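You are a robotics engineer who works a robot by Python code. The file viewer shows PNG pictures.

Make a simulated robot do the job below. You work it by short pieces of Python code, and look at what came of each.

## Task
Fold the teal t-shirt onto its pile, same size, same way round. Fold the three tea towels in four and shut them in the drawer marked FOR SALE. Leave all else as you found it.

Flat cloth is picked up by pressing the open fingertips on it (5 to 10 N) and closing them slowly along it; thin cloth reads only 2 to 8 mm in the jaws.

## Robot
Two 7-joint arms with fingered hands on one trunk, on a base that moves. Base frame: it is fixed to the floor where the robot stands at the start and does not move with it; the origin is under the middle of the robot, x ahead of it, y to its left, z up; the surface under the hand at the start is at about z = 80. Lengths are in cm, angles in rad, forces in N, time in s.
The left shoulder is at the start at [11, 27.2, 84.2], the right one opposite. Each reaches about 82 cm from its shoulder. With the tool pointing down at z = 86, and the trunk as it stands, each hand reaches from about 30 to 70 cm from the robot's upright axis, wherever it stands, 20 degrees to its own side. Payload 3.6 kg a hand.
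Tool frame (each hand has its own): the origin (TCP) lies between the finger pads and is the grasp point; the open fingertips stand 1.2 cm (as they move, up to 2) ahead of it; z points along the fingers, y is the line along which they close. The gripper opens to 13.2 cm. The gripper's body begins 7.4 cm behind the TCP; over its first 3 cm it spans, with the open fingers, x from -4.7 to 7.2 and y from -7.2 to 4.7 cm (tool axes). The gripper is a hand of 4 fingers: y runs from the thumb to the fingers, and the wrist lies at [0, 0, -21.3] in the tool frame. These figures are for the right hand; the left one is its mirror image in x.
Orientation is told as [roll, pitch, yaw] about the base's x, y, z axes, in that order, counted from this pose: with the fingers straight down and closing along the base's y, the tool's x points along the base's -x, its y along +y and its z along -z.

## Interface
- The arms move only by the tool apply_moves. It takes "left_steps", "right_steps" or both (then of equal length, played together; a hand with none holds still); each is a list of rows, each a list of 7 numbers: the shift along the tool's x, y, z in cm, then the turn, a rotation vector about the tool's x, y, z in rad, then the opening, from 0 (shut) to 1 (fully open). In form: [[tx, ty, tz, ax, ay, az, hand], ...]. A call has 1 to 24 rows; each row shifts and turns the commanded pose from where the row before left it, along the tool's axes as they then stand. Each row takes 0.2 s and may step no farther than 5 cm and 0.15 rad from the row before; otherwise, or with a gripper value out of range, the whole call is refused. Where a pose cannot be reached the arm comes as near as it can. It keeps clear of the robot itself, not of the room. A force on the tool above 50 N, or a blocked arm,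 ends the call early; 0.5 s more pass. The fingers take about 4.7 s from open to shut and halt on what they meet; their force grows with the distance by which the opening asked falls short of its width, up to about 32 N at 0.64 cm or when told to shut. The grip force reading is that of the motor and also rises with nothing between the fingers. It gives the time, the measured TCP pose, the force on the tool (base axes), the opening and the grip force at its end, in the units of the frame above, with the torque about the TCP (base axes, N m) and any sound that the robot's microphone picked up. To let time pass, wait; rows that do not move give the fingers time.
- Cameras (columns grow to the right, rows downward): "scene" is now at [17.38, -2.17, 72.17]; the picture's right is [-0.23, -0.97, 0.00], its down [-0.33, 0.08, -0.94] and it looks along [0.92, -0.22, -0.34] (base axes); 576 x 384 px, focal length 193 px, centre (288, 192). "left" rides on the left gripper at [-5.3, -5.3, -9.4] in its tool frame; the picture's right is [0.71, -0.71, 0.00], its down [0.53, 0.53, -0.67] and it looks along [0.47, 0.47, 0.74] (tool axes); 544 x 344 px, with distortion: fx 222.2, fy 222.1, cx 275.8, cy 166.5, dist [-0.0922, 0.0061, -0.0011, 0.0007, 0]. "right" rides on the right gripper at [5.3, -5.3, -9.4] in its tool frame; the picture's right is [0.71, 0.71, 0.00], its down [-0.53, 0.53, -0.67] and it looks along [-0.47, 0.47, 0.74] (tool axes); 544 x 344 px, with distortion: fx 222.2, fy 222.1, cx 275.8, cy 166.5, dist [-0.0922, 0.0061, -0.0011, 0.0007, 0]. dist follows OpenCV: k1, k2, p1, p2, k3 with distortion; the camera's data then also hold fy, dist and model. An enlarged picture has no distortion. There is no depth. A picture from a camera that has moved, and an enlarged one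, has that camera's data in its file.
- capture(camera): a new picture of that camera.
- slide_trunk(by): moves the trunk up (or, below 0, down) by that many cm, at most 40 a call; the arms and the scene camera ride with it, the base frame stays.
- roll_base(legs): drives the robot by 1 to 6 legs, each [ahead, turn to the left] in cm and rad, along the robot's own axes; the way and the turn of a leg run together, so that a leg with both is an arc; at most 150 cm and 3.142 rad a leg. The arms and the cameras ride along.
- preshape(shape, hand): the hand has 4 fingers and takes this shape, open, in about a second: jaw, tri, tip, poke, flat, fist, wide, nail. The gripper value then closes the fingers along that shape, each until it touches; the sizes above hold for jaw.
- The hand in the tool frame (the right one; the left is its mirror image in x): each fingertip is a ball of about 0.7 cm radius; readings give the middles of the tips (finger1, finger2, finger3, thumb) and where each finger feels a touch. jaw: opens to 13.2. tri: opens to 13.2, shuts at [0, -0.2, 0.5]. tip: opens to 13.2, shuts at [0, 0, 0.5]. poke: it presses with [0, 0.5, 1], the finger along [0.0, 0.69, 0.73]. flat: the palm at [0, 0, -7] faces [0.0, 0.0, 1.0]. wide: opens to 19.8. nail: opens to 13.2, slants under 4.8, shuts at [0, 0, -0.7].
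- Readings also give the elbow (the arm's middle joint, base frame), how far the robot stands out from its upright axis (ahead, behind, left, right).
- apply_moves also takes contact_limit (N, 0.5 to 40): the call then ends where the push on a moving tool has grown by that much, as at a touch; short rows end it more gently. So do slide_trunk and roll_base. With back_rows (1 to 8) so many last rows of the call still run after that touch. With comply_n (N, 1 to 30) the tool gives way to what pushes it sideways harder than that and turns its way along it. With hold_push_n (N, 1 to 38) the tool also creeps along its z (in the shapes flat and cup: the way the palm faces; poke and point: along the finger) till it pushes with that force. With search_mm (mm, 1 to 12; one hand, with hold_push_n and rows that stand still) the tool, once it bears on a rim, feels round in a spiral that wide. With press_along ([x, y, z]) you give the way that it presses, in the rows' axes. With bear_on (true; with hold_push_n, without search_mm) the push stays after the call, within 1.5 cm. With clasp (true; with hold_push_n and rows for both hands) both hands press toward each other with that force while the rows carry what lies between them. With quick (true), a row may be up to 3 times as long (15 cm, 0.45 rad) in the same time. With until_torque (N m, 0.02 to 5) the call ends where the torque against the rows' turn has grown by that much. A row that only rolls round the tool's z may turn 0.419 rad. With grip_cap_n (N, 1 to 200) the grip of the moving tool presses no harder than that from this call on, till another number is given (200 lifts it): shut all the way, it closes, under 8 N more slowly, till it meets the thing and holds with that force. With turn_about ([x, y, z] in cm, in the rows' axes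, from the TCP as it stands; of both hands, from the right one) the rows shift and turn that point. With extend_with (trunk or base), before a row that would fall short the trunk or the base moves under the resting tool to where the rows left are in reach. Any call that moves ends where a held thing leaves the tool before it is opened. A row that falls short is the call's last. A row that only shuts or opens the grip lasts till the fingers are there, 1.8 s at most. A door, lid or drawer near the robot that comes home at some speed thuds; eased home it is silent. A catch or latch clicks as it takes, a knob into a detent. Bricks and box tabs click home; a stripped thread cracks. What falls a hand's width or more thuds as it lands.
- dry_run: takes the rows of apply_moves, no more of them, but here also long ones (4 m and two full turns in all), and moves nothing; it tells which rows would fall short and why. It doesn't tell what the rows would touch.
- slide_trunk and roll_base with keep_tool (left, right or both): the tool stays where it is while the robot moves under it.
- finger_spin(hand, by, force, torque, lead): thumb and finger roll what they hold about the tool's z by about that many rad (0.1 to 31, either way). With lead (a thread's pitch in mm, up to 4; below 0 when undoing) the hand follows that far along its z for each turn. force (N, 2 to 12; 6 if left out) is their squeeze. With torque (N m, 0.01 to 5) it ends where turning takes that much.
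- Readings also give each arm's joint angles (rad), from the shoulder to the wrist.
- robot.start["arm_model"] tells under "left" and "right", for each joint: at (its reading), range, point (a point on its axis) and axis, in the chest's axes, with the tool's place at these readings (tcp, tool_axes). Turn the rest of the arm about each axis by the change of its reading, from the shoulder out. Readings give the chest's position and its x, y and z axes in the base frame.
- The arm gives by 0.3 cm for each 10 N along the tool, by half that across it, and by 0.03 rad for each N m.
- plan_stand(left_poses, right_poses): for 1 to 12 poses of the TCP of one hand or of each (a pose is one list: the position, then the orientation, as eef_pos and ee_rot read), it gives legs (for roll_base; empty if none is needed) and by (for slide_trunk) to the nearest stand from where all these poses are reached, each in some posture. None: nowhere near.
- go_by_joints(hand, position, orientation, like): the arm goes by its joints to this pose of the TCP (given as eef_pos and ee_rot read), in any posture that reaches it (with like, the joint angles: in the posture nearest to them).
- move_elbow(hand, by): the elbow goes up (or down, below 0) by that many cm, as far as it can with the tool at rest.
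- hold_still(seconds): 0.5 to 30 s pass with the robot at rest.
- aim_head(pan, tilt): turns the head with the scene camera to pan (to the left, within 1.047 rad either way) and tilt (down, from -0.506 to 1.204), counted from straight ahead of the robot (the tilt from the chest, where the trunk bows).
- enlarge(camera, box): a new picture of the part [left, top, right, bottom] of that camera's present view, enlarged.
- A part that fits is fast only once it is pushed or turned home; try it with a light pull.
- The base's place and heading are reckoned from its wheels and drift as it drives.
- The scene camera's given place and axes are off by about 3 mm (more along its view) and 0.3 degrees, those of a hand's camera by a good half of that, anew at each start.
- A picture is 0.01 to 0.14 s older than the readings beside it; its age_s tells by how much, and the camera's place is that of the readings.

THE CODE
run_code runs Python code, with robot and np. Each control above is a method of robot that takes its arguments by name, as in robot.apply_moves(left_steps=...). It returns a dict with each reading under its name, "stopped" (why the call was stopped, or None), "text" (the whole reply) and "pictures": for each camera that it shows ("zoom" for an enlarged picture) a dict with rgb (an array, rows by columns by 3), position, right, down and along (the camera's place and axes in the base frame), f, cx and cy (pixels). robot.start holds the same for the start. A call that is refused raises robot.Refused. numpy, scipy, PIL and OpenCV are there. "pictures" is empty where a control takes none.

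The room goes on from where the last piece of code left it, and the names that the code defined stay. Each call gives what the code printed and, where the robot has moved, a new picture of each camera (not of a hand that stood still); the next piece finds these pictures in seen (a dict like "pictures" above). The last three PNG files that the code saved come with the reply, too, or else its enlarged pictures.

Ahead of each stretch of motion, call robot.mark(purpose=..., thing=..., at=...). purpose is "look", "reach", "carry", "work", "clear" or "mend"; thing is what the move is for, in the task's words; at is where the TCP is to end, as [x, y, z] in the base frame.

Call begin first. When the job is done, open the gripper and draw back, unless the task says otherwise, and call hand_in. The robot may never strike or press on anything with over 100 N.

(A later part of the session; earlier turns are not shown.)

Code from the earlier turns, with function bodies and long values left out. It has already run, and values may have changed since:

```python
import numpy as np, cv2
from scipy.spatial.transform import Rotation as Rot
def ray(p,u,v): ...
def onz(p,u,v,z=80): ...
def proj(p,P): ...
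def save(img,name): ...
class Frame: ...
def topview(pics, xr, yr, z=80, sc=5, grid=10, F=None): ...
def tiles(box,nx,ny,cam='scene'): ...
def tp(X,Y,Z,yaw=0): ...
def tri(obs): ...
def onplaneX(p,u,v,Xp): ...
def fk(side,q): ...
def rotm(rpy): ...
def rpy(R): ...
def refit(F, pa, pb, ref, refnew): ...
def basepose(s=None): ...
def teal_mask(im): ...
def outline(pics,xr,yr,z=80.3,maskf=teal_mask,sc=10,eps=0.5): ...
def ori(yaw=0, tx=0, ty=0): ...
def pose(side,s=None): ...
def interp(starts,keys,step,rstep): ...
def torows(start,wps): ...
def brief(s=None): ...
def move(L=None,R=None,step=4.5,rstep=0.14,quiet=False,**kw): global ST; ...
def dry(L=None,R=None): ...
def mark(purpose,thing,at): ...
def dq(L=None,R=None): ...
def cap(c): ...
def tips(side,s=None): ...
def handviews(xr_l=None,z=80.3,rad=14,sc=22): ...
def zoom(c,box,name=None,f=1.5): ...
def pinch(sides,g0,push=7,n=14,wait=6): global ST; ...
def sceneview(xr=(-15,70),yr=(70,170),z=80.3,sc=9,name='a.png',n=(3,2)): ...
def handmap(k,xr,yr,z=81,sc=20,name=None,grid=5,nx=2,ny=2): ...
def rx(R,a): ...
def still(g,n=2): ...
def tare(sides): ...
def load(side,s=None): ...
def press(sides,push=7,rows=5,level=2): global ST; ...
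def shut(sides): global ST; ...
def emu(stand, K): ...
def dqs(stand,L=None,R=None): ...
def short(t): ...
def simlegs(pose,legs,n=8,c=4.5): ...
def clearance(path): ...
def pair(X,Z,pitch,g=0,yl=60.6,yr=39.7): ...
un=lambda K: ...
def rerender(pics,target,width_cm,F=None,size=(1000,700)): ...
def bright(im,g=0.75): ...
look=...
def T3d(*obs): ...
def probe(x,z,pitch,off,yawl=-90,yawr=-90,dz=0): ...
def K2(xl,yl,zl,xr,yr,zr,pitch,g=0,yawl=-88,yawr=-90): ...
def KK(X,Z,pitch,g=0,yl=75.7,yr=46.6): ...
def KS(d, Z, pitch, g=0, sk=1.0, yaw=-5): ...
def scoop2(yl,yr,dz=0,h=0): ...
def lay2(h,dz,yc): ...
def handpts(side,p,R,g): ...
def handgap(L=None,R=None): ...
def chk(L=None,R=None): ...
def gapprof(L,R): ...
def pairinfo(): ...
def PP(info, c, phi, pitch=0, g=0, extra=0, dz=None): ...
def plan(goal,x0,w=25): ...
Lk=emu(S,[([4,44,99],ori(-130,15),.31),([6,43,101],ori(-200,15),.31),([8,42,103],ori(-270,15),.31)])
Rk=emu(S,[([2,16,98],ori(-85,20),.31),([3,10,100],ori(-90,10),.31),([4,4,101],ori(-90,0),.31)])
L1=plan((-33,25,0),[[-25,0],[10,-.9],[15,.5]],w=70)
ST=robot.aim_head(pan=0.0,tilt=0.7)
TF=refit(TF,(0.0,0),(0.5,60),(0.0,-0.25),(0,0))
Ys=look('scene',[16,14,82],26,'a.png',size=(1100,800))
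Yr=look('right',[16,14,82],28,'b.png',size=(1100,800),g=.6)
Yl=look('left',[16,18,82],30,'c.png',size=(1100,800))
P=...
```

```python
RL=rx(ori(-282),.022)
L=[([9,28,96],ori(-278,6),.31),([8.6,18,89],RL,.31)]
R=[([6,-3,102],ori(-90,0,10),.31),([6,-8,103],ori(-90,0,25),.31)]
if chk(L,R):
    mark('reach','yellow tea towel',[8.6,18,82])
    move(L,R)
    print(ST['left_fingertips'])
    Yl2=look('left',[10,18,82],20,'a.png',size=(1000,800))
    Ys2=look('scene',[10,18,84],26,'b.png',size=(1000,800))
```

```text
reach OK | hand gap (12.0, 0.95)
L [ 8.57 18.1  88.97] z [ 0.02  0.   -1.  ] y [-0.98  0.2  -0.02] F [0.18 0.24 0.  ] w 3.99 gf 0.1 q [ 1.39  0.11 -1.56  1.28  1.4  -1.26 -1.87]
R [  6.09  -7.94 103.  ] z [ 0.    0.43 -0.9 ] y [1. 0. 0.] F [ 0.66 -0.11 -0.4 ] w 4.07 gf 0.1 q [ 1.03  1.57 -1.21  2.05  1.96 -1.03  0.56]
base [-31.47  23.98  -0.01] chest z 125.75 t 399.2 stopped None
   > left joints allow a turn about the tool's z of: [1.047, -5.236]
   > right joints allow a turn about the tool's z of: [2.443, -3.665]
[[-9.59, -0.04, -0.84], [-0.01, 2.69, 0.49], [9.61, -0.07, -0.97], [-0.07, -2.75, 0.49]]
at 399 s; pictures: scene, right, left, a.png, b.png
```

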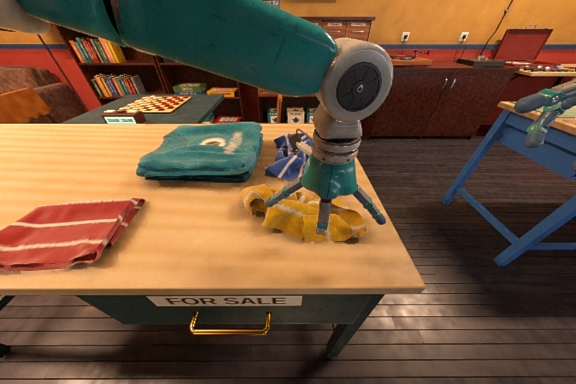

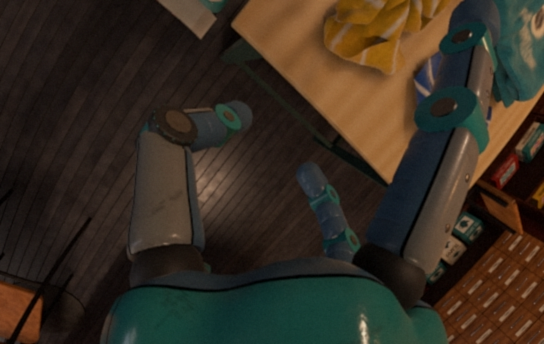

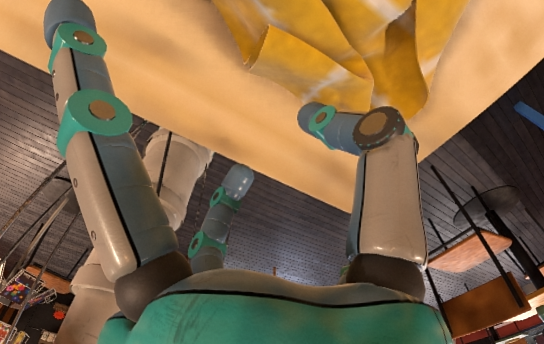

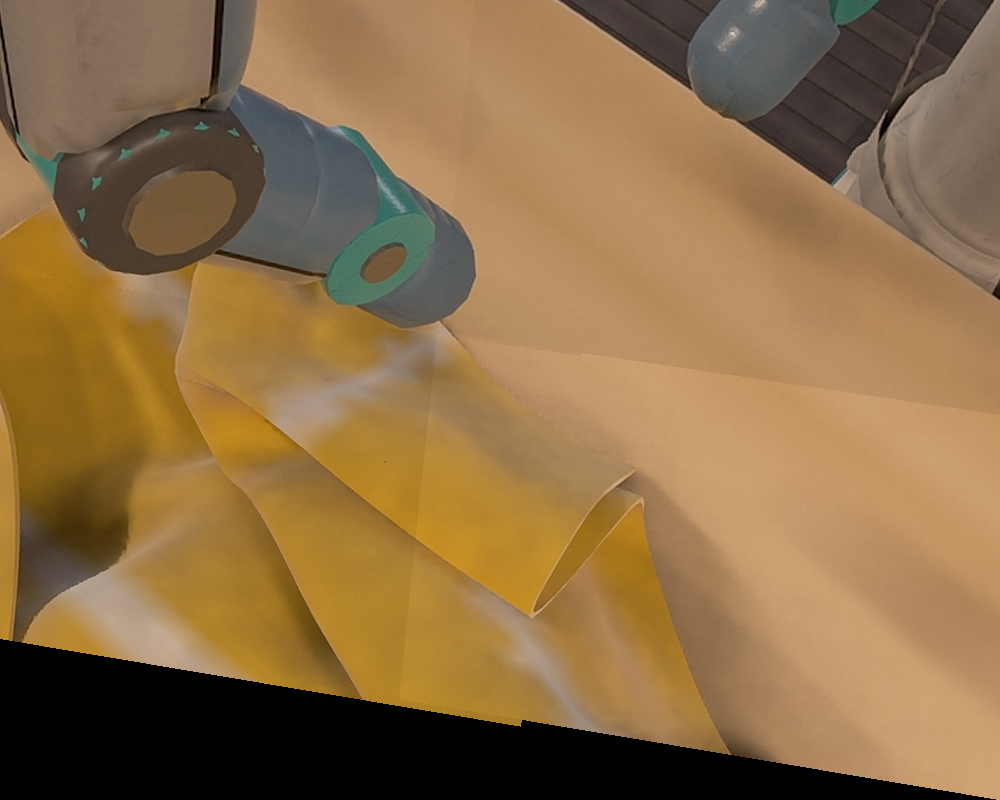

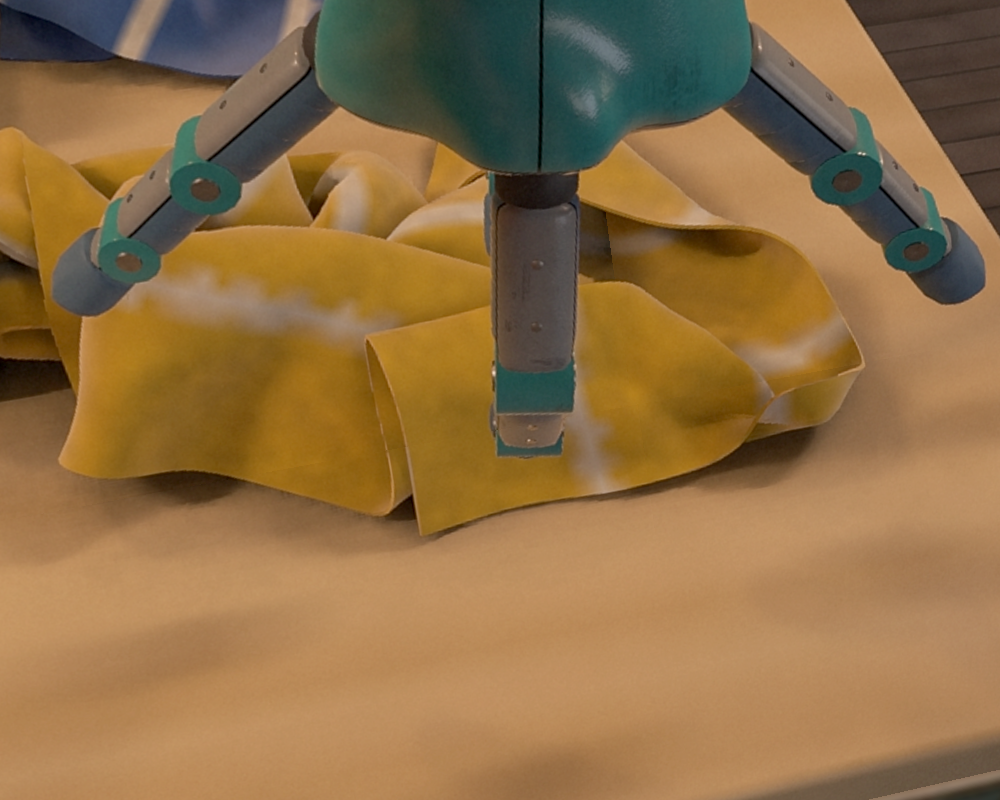

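```python
P={'C1':[(Ys2,421,535),(Yl2,635,470)],'loop':[(Ys2,367,337),(Yl2,533,615)],'under':[(Ys2,388,515),(Yl2,643,500)],'stripe1 edge':[(Ys2,603,492),(Yl2,448,330)]}
for k,q in P.items(): print(k,T3d(*q))
```

```text
[ 8.8  20.64 80.43] [0.15 0.15]
C1 [ 8.8  20.64 80.43]
[12.95 21.18 84.06] [0.21 0.21]
loop [12.95 21.18 84.06]
[ 9.34 21.31 80.88] [0.04 0.04]
under [ 9.34 21.31 80.88]
[ 9.06 15.41 80.34] [0.13 0.13]
stripe1 edge [ 9.06 15.41 80.34]
at 399 s; pictures: none, as the robot has not moved
```

```python
move([([9.0,18.3,84.5],RL,.31),([9.0,18.3,81.9],RL,.31),([9.0,18.3,81.9],RL,.31)],None,step=3,quiet=True)
tare(['left']); press(['left'],rows=5,push=6)
Ys2=look('scene',[10,18,82],22,'a.png',size=(1000,800))
Yl2=look('left',[9,18,81],14,'b.png',size=(1000,800))
```

```text
press left f 4.5 y -2.26 x -1.45 h 2.7 z 81.54
 press left f 5.9 y -0.62 x -0.20 h 2.7 z 81.49
at 402 s; pictures: scene, left, a.png, b.png
```

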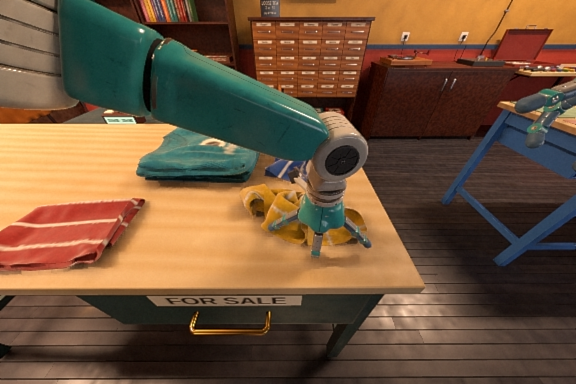

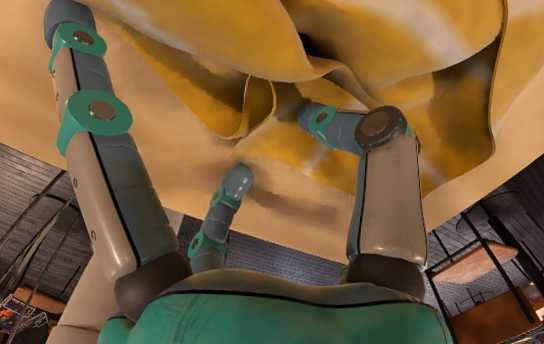

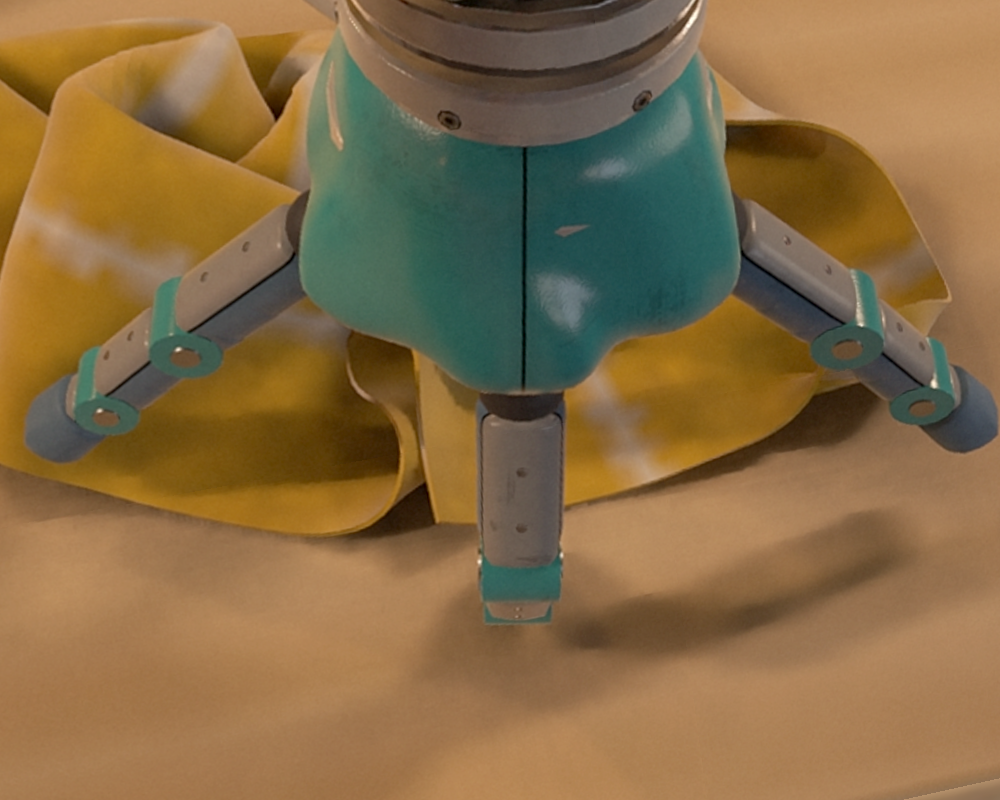

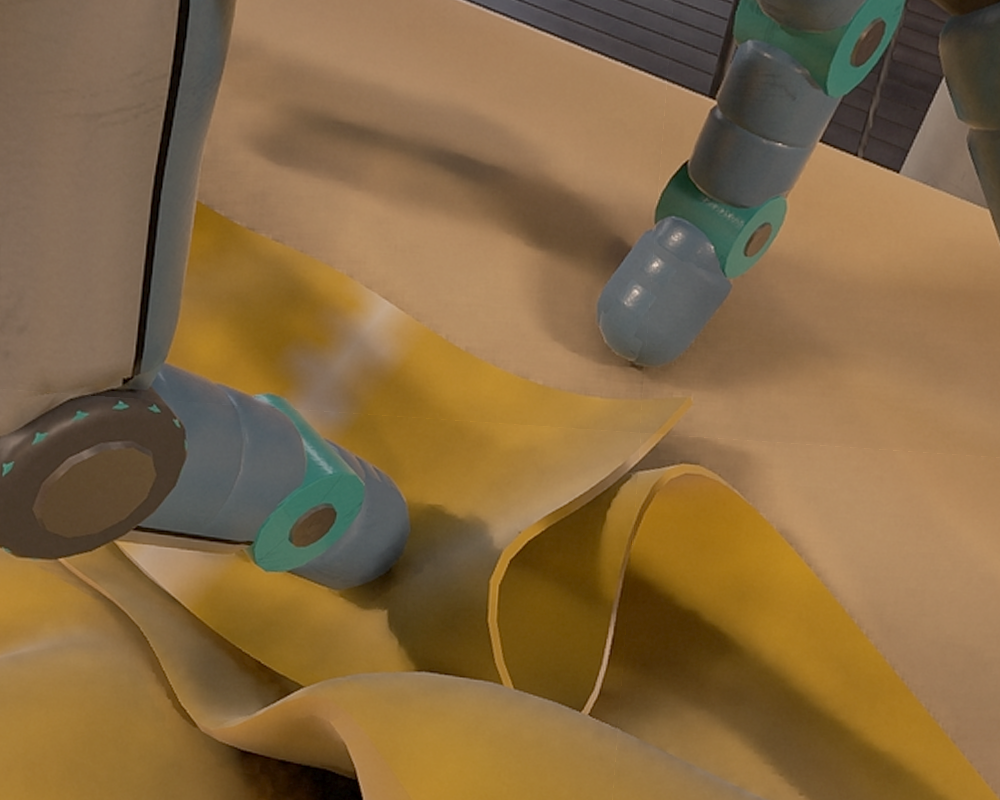

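```python
shut(['left'])
mark('work','yellow tea towel',[8,19.5,90])
move([([8.8,18.5,84],RL,0),([8,19.5,90],RL,0)],None,step=2.5)
Ys2=look('scene',[10,18,86],26,'a.png',size=(1000,800))
Yl2=look('left',[8,19.5,88],14,'b.png',size=(1000,800))
```

```text
L [ 9.05 18.14 81.48] z [ 0.04 -0.01 -1.  ] y [-0.98  0.21 -0.05] F [0.09 0.8  4.4 ] w 0.27 gf 32.4 q [ 1.28  0.02 -1.66  1.1   1.32 -1.12 -1.94]
R [  6.03  -7.99 103.05] z [ 0.    0.42 -0.91] y [1. 0. 0.] F [ 0.74 -0.17 -0.5 ] w 4.07 gf 0.0 q [ 1.03  1.57 -1.21  2.05  1.96 -1.03  0.56]
base [-31.47  23.98  -0.01] chest z 125.74 t 405.1 stopped None
   > left joints allow a turn about the tool's z of: [1.047, -5.236]
left [[-8.62, 0.02, -0.14], [0.02, 0.31, 0.59], [8.54, 0.0, 0.04], [0.03, -0.8, 0.21]]
L [ 7.98 19.54 89.87] z [ 0.03 -0.   -1.  ] y [-0.98  0.21 -0.03] F [ 0.34  0.12 -0.1 ] w 0.27 gf 31.8 q [ 1.4   0.18 -1.57  1.4   1.38 -1.26 -1.83]
R [  6.06  -8.   103.03] z [ 0.    0.42 -0.91] y [1. 0. 0.] F [ 0.94 -0.07 -0.5 ] w 4.07 gf 0.0 q [ 1.03  1.57 -1.21  2.05  1.96 -1.03  0.56]
base [-31.47  23.98  -0.01] chest z 125.74 t 406.8 stopped None
   > left joints allow a turn about the tool's z of: [1.047, -5.236]
at 407 s; pictures: scene, left, a.png, b.png
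```

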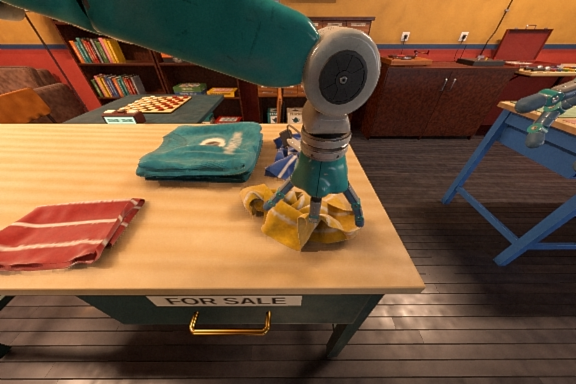

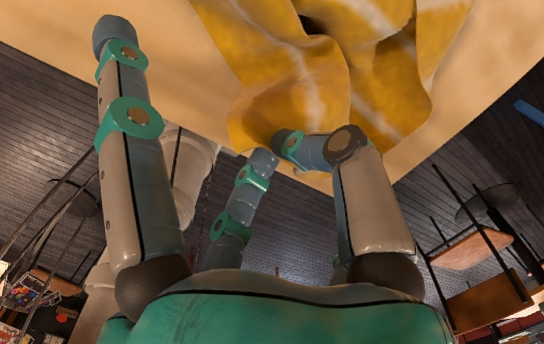

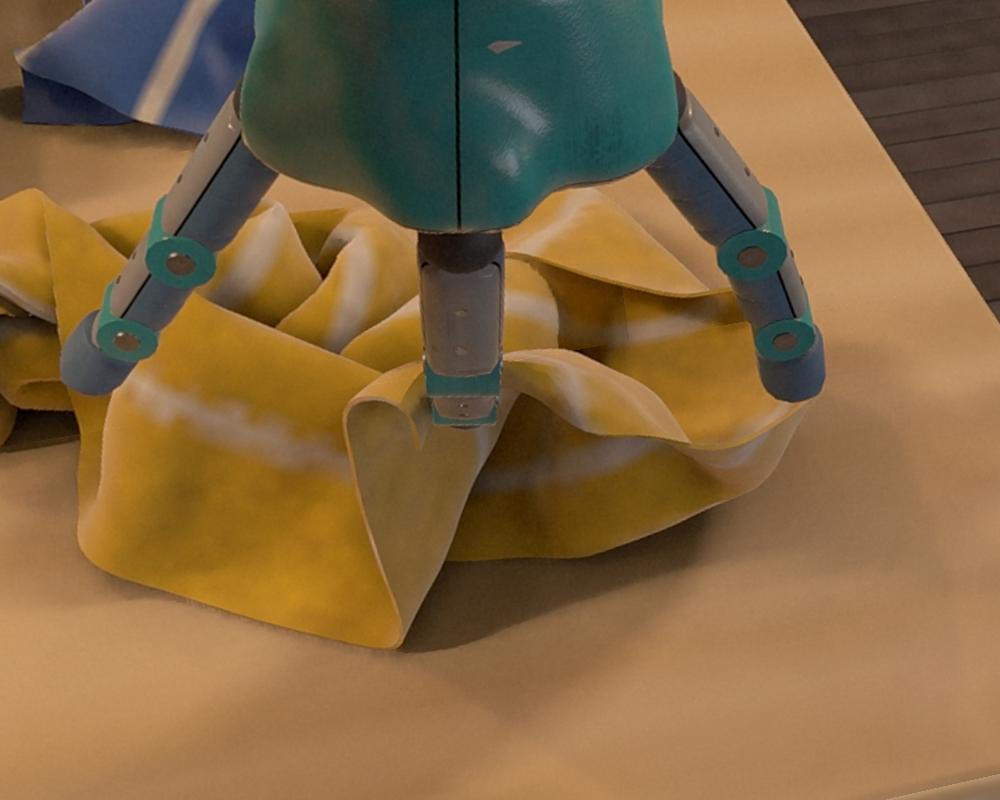

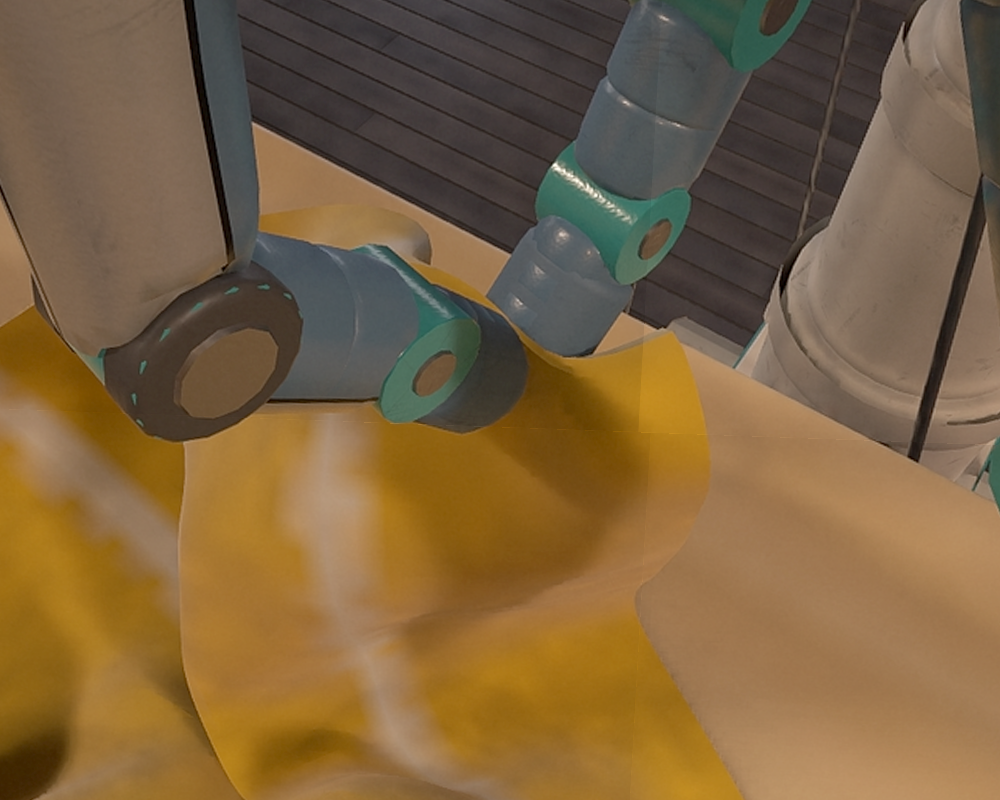

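```python
L=[([8,22,100],ori(-280),0),([8,26,115],ori(-276,5),0),([8,29,131],ori(-272,10),0)]
if chk(L,None):
    mark('work','yellow tea towel',[8,29,131])
    move(L,None,step=3.5)
    ST=robot.aim_head(pan=0.0,tilt=0.42)
    Ys2=look('scene',[8,27,106],60,'a.png',size=(900,1000))
    Yr2=look('right',[8,26,98],45,'b.png',size=(900,1000),g=.6)
```

```text
reach OK | hand gap (12.9, 0.28)
L [  8.24  28.95 130.91] z [ 0.17  0.01 -0.99] y [-0.99  0.04 -0.17] F [1.26 0.19 0.3 ] w 0.23 gf 32.2 q [ 2.01  0.69 -1.15  1.63  1.93 -1.77 -1.74]
R [  6.06  -8.   103.04] z [ 0.    0.42 -0.91] y [1. 0. 0.] F [ 0.5  0.  -0.3] w 4.07 gf 0.0 q [ 1.03  1.57 -1.21  2.05  1.96 -1.03  0.56]
base [-31.47  23.97  -0.01] chest z 125.7 t 410.4 stopped None
   > left joints allow a turn about the tool's z of: [1.222, -5.411]
at 413 s; pictures: scene, left, a.png, b.png
```

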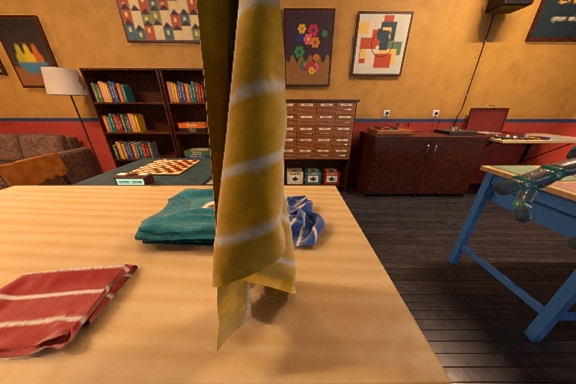

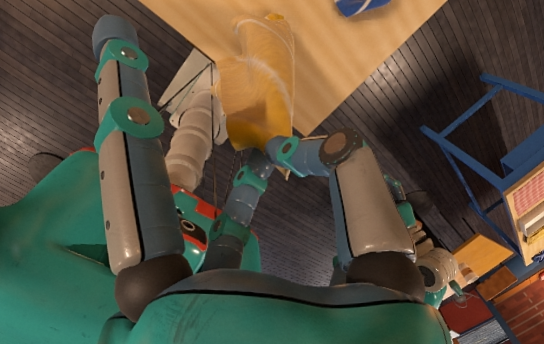

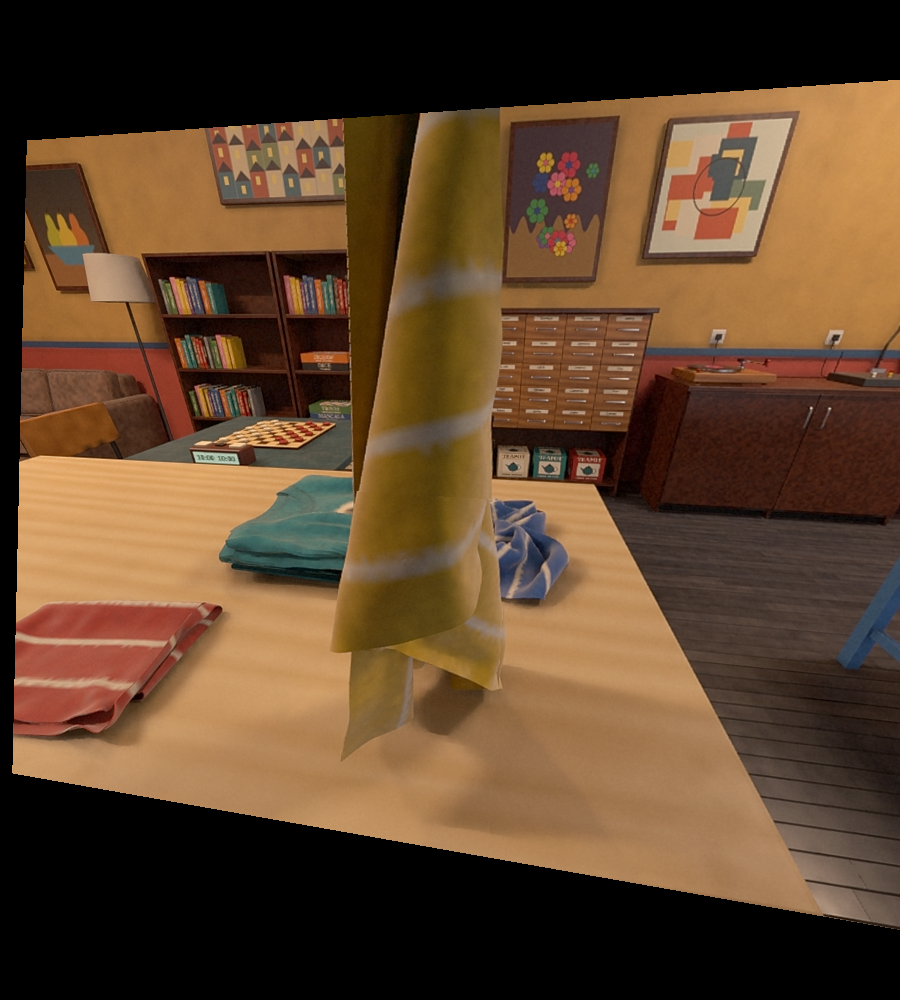

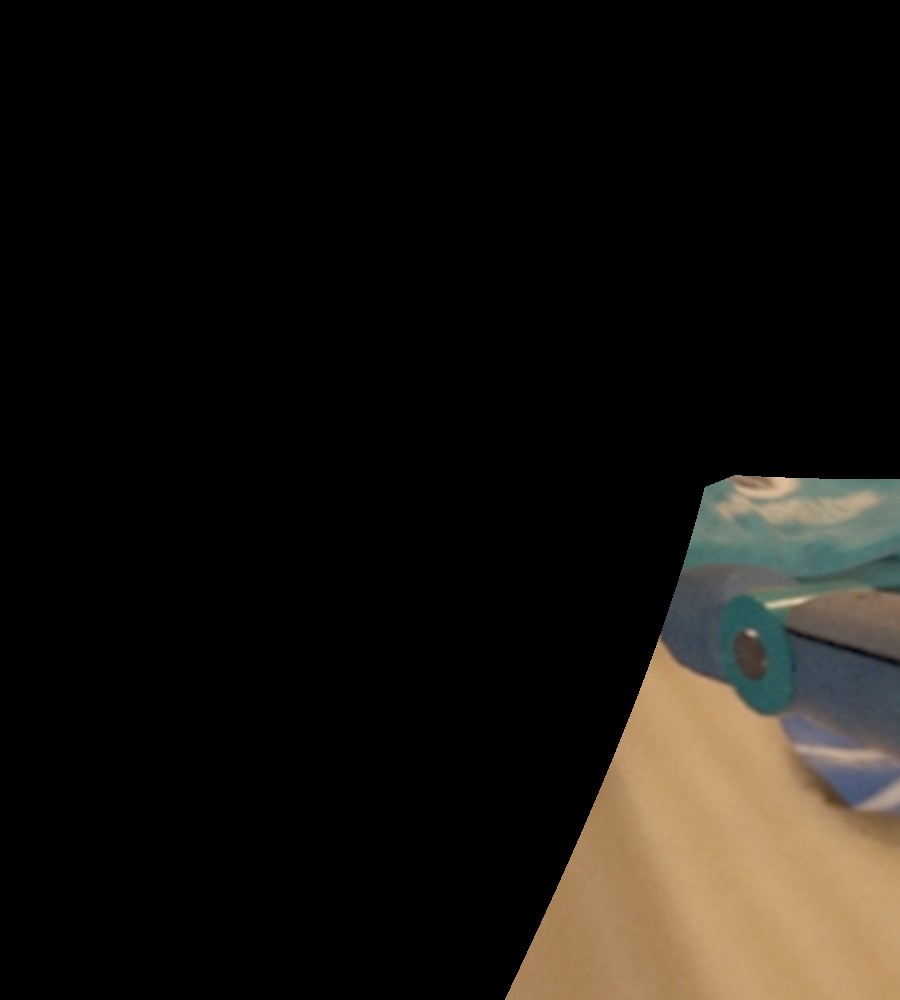

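```python
Ys2=look('scene',[3,28,101],22,'a.png',size=(900,900))
Yl2=look('left',[3,28,101],30,'b.png',size=(900,900))
print(TF.t(Yl2['position']))
```

```text
[ 12.07  34.01 140.99]
at 417 s; pictures: a.png, b.png
```

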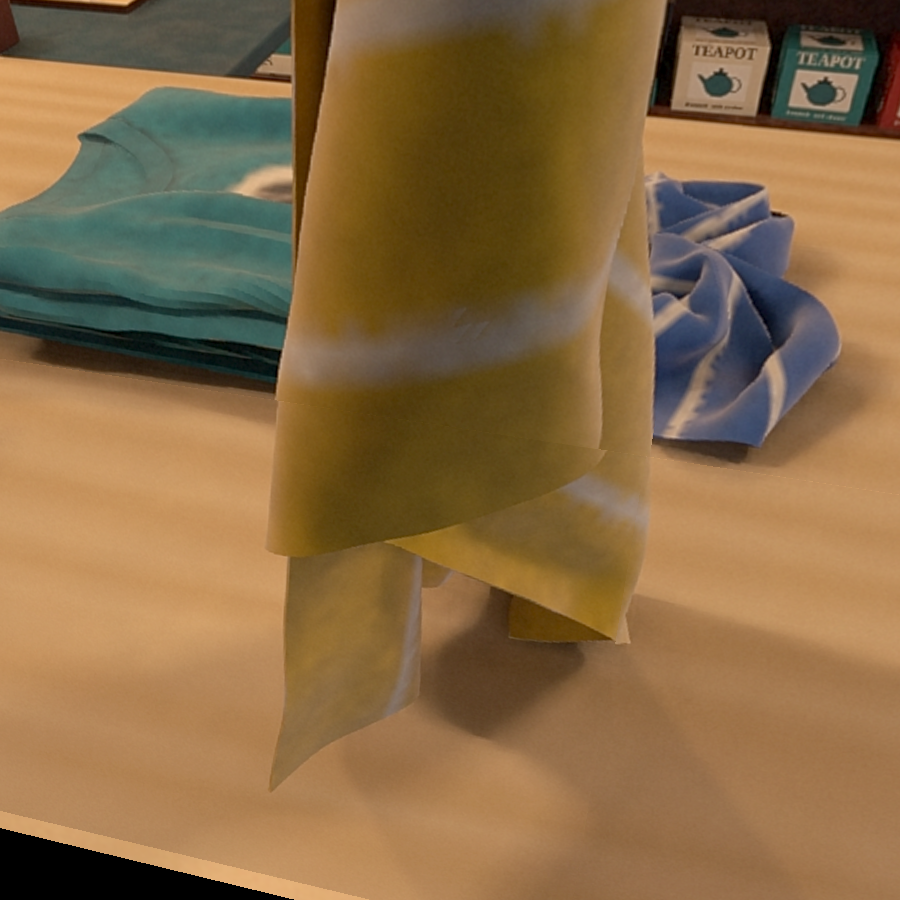

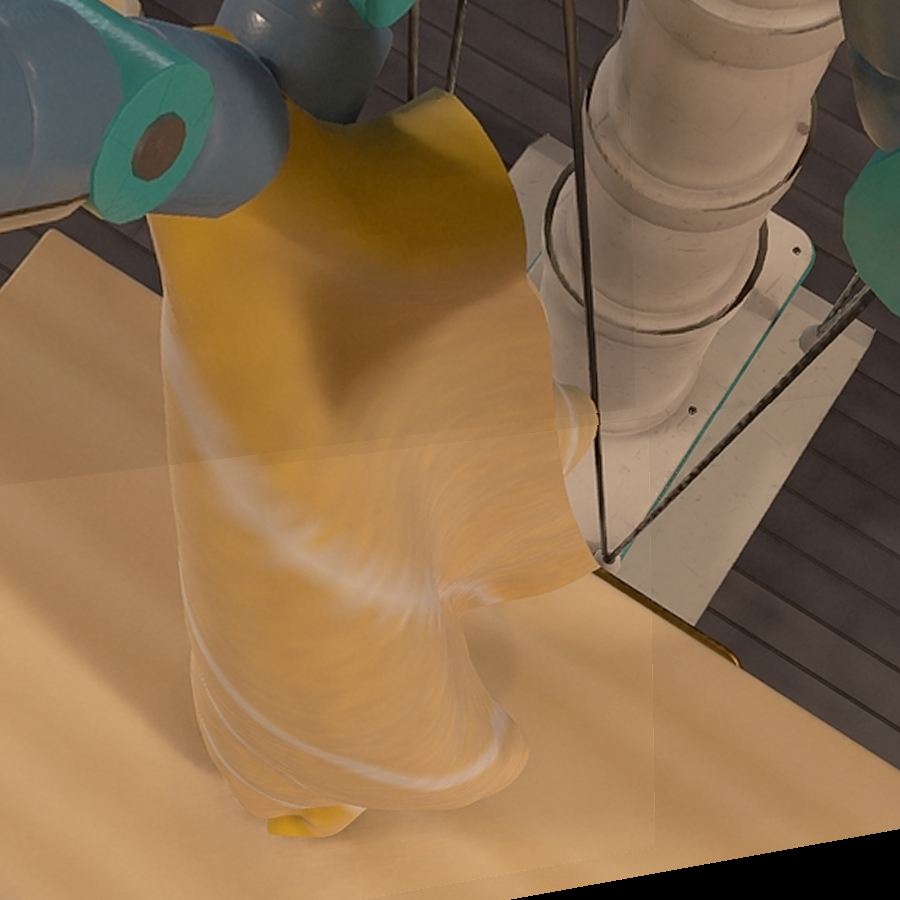

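```python
print(T3d((Ys2,270,548),(Yl2,598,425)))
for X in (0,2,4,6,8): 
    q=onplaneX(Ys2,605,450,X); print(X,np.round(q,1),np.round(np.linalg.norm(q-pose('left')[0]),1), np.round(onplaneX(Ys2,603,300,X),1))
```

```text
[ -0.59  31.51 100.41] [0.13 0.13]
[ -0.59  31.51 100.41]
0 [  0.   24.2 104.3] 28.3 [  0.   24.6 107.7]
2 [  2.   24.3 102.6] 29.4 [  2.   24.7 106.4]
4 [  4.   24.3 100.9] 30.7 [  4.   24.8 105.1]
6 [ 6.  24.3 99.1] 32.2 [  6.   24.9 103.9]
8 [ 8.  24.4 97.4] 33.8 [  8.   25.  102.6]
at 417 s; pictures: none, as the robot has not moved
```

```python
def rz(R,a): return Rot.from_euler('z',np.radians(a)).as_matrix()@R
RR=rz(ori(-90,0,80),12)
R=[([5,3,103.5],rz(ori(-90,0,55),6),.31),([4.3,15.5,104],RR,.31)]
print(short(dq(None,R+[([2.3,26,102.5],RR,.31)])))
if chk(None,R):
    mark('reach','yellow tea towel',[2.5,26,102.5])
    move(None,R)
    Ys3=look('scene',[3,24,102],22,'a.png',size=(900,900))
    Yr3=look('right',[3,25,101],22,'b.png',size=(900,900),g=.6)
```

```text
OK
reach OK | hand gap (16.9, 0.94)
L [  8.3   28.94 130.9 ] z [ 0.17  0.   -0.99] y [-0.99  0.03 -0.17] F [ 0.66  0.39 -0.6 ] w 0.23 gf 31.4 q [ 2.01  0.69 -1.15  1.62  1.93 -1.77 -1.74]
R [  4.38  15.51 103.97] z [-0.2   0.96 -0.17] y [ 0.98  0.21 -0.  ] F [ 0.88 -0.15 -0.7 ] w 4.07 gf 0.0 q [ 0.66  0.95 -0.95  1.84  2.51 -0.85  0.02]
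base [-31.47  23.97  -0.01] chest z 125.64 t 421.6 stopped None
   > right joints allow a turn about the tool's z of: [3.142, -3.316]
at 423 s; pictures: scene, right, a.png, b.png
```

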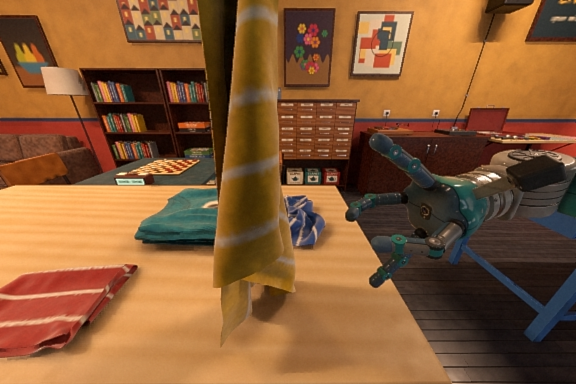

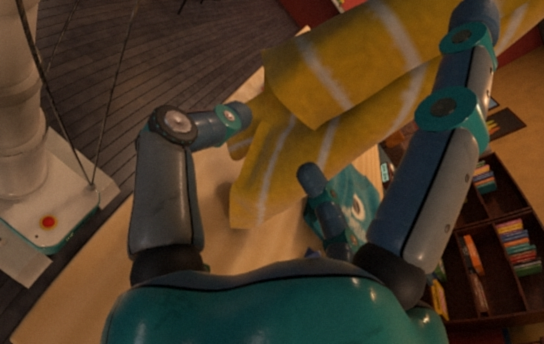

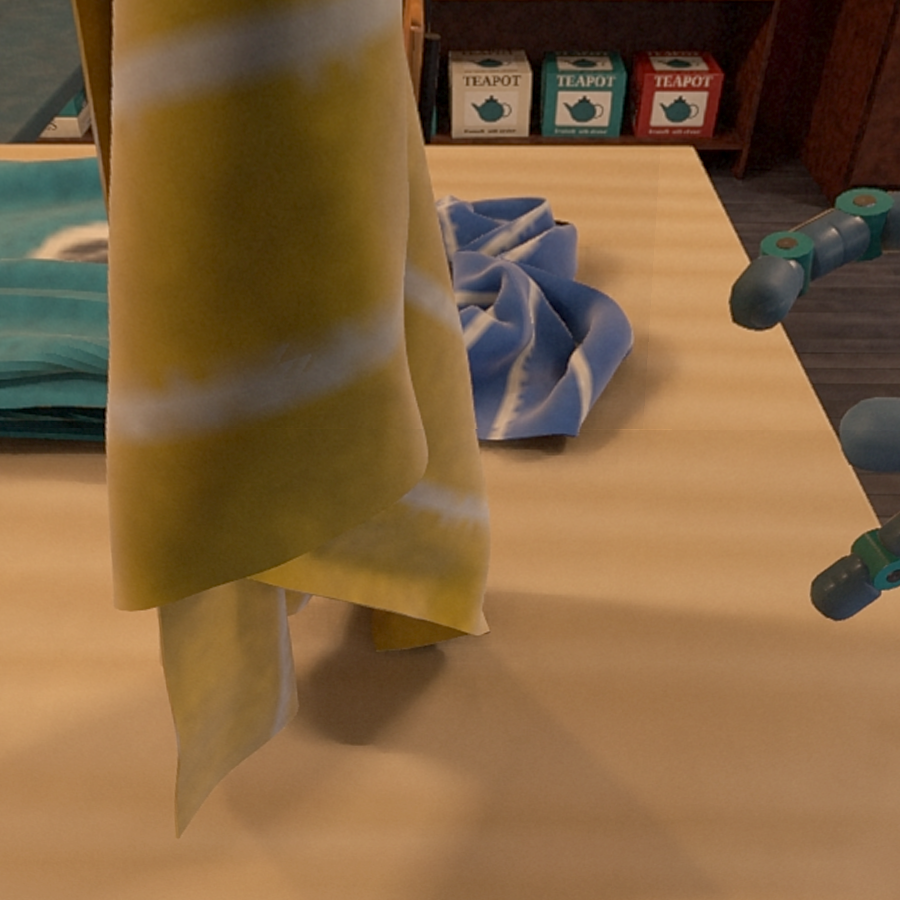

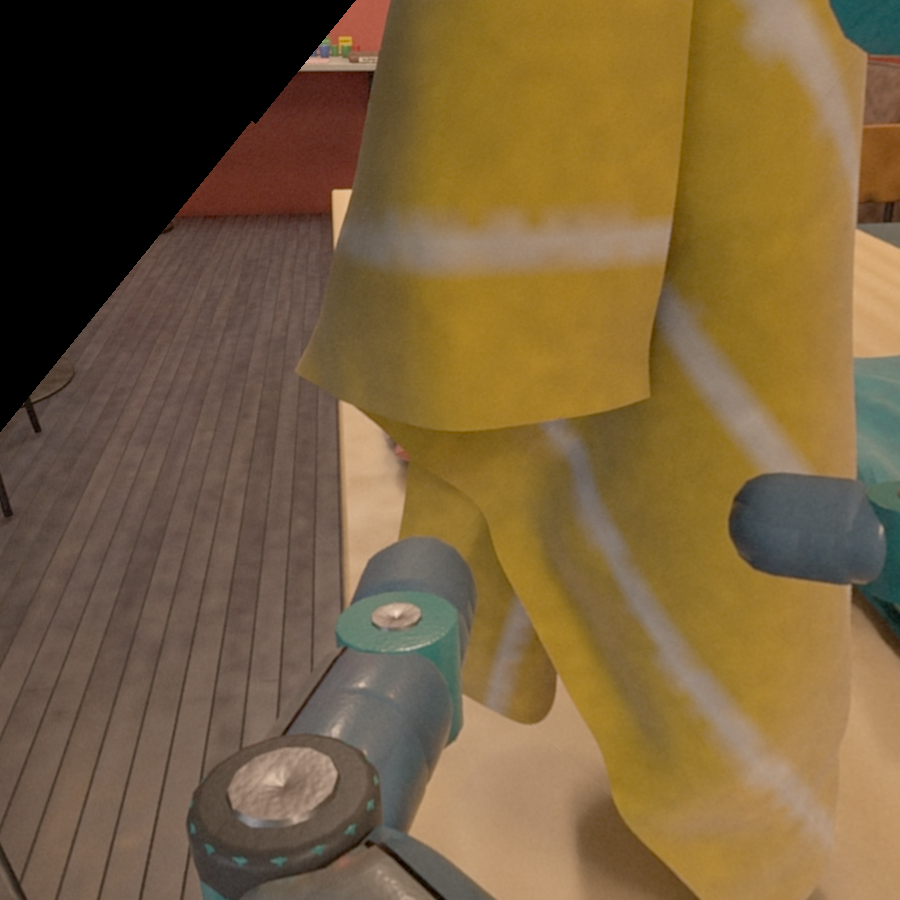

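```python
def dens(pts,n=200):
    pts=np.array(pts,float); s=np.r_[0,np.cumsum(np.linalg.norm(np.diff(pts,axis=0),axis=1))]; t=np.linspace(0,s[-1],n)
    return np.c_[np.interp(t,s,pts[:,0]),np.interp(t,s,pts[:,1])]
def two(pa,ua,pb,ub):
    o1,d1=ray(pa,*ua); o2,d2=ray(pb,*ub); d1=d1/np.linalg.norm(d1); d2=d2/np.linalg.norm(d2)
    s=np.linalg.lstsq(np.c_[d1,-d2],o2-o1,rcond=None)[0]; a=o1+d1*s[0]; b=o2+d2*s[1]
    return TF.t(a),np.linalg.norm(a-b)
def match(pa,A,pb,B):
    B=dens(B)
    for ua in A:
        r=[two(pa,ua,pb,ub) for ub in B]; e=np.array([x[1] for x in r]); i=e.argmin(); ok=np.where(e<e[i]+.25)[0]
        print(ua,np.round(r[i][0],1),'err %.2f'%e[i],B[i].round(),'range',np.round(r[ok[0]][0],1),np.round(r[ok[-1]][0],1))
match(Yr3,[(298,372),(340,398),(400,424),(460,431),(540,423),(600,411),(650,398)],Ys3,[(115,607),(150,608),(250,580),(330,545),(400,500),(425,470),(427,452),(420,420)])
print('stripe'); match(Yr3,[(345,245),(420,248),(520,245),(600,243),(668,243)],Ys3,[(108,418),(180,412),(280,382),(360,352),(402,328),(404,310)])
print(TF.t(Yr3['position']))
```

```text
(298, 372) [ -0.6  26.1 102.8] err 0.00 [351. 532.] range [ -0.9  31.4 100.6] [ -0.5  25.1 103.2]
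(340, 398) [  0.4  25.8 102.2] err 0.00 [369. 520.] range [ 0.3 32.1 99.4] [  0.4  25.  102.5]
(400, 424) [  1.8  25.  101.8] err 0.01 [409. 490.] range [  1.8  25.6 101.5] [  1.8  24.6 102. ]
(460, 431) [  3.2  24.6 101.7] err 0.01 [427. 453.] range [  3.2  24.7 101.7] [  3.2  24.5 101.7]
(540, 423) [  5.2  24.9 101.7] err 0.37 [420. 420.] range [  5.2  24.9 101.7] [  5.2  24.9 101.7]
(600, 411) [  6.7  25.1 101.8] err 1.45 [420. 420.] range [  6.7  25.1 101.8] [  6.7  25.1 101.8]
(650, 398) [  8.   25.2 102.1] err 2.43 [420. 420.] range [  8.   25.1 102.1] [  8.   25.2 102.1]
stripe
(345, 245) [  0.7  29.5 105. ] err 0.00 [180. 412.] range [  0.7  31.1 104.6] [  0.7  26.9 105.6]
(420, 248) [  2.3  25.  106. ] err 0.00 [402. 326.] range [  2.4  25.6 105.8] [  2.3  24.9 106. ]
(520, 245) [  4.6  25.2 105.9] err 0.81 [404. 310.] range [  4.6  25.2 105.9] [  4.6  25.2 105.9]
(600, 243) [  6.4  25.3 105.9] err 1.75 [404. 310.] range [  6.4  25.3 105.9] [  6.4  25.3 105.9]
(668, 243) [  8.   25.3 105.9] err 2.54 [404. 310.] range [  8.   25.3 105.9] [  8.   25.3 105.9]
[  0.8    6.34 110.81]
at 423 s; pictures: none, as the robot has not moved
```

```python
L=[([8,29,132.5],ori(-300,10),0),([8,29,133.5],ori(-333,10),0)]
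RR=rz(ori(-90,0,80),24)
R=[([6,16,105],rz(ori(-90,0,80),18),.31),([9,17,106],RR,.31)]
if chk(L,R):
    mark('reach','yellow tea towel',[6,28,105])
    move(L,R,rstep=.1)
    ST=robot.hold_still(seconds=1.0)
    Ys3=look('scene',[6,27,105],22,'a.png',size=(900,900))
    Yr3=look('right',[6,27,104],22,'b.png',size=(900,900),g=.6)
    Yl3=look('left',[6,27,104],30,'c.png',size=(900,900))
```

```text
reach OK | hand gap (16.4, 0.2)
L [  7.95  28.98 133.5 ] z [ 0.17 -0.   -0.99] y [-0.45  0.89 -0.08] F [ 0.5  0.  -0.5] w 0.23 gf 32.2 q [ 2.    0.67 -1.06  1.57  1.92 -1.87 -2.8 ]
R [  8.96  17.04 105.98] z [-0.4   0.9  -0.17] y [0.91 0.4  0.  ] F [ 0.98  0.15 -0.7 ] w 4.07 gf 0.0 q [ 0.84  0.75 -0.92  1.49  2.5  -1.21  0.02]
base [-31.47  23.98  -0.01] chest z 125.74 t 425.9 stopped None
   > left joints allow a turn about the tool's z of: [0.175, -6.283]
   > right joints allow a turn about the tool's z of: [3.142, -3.316]
at 427 s; pictures: scene, right, left, a.png, b.png, c.png
```

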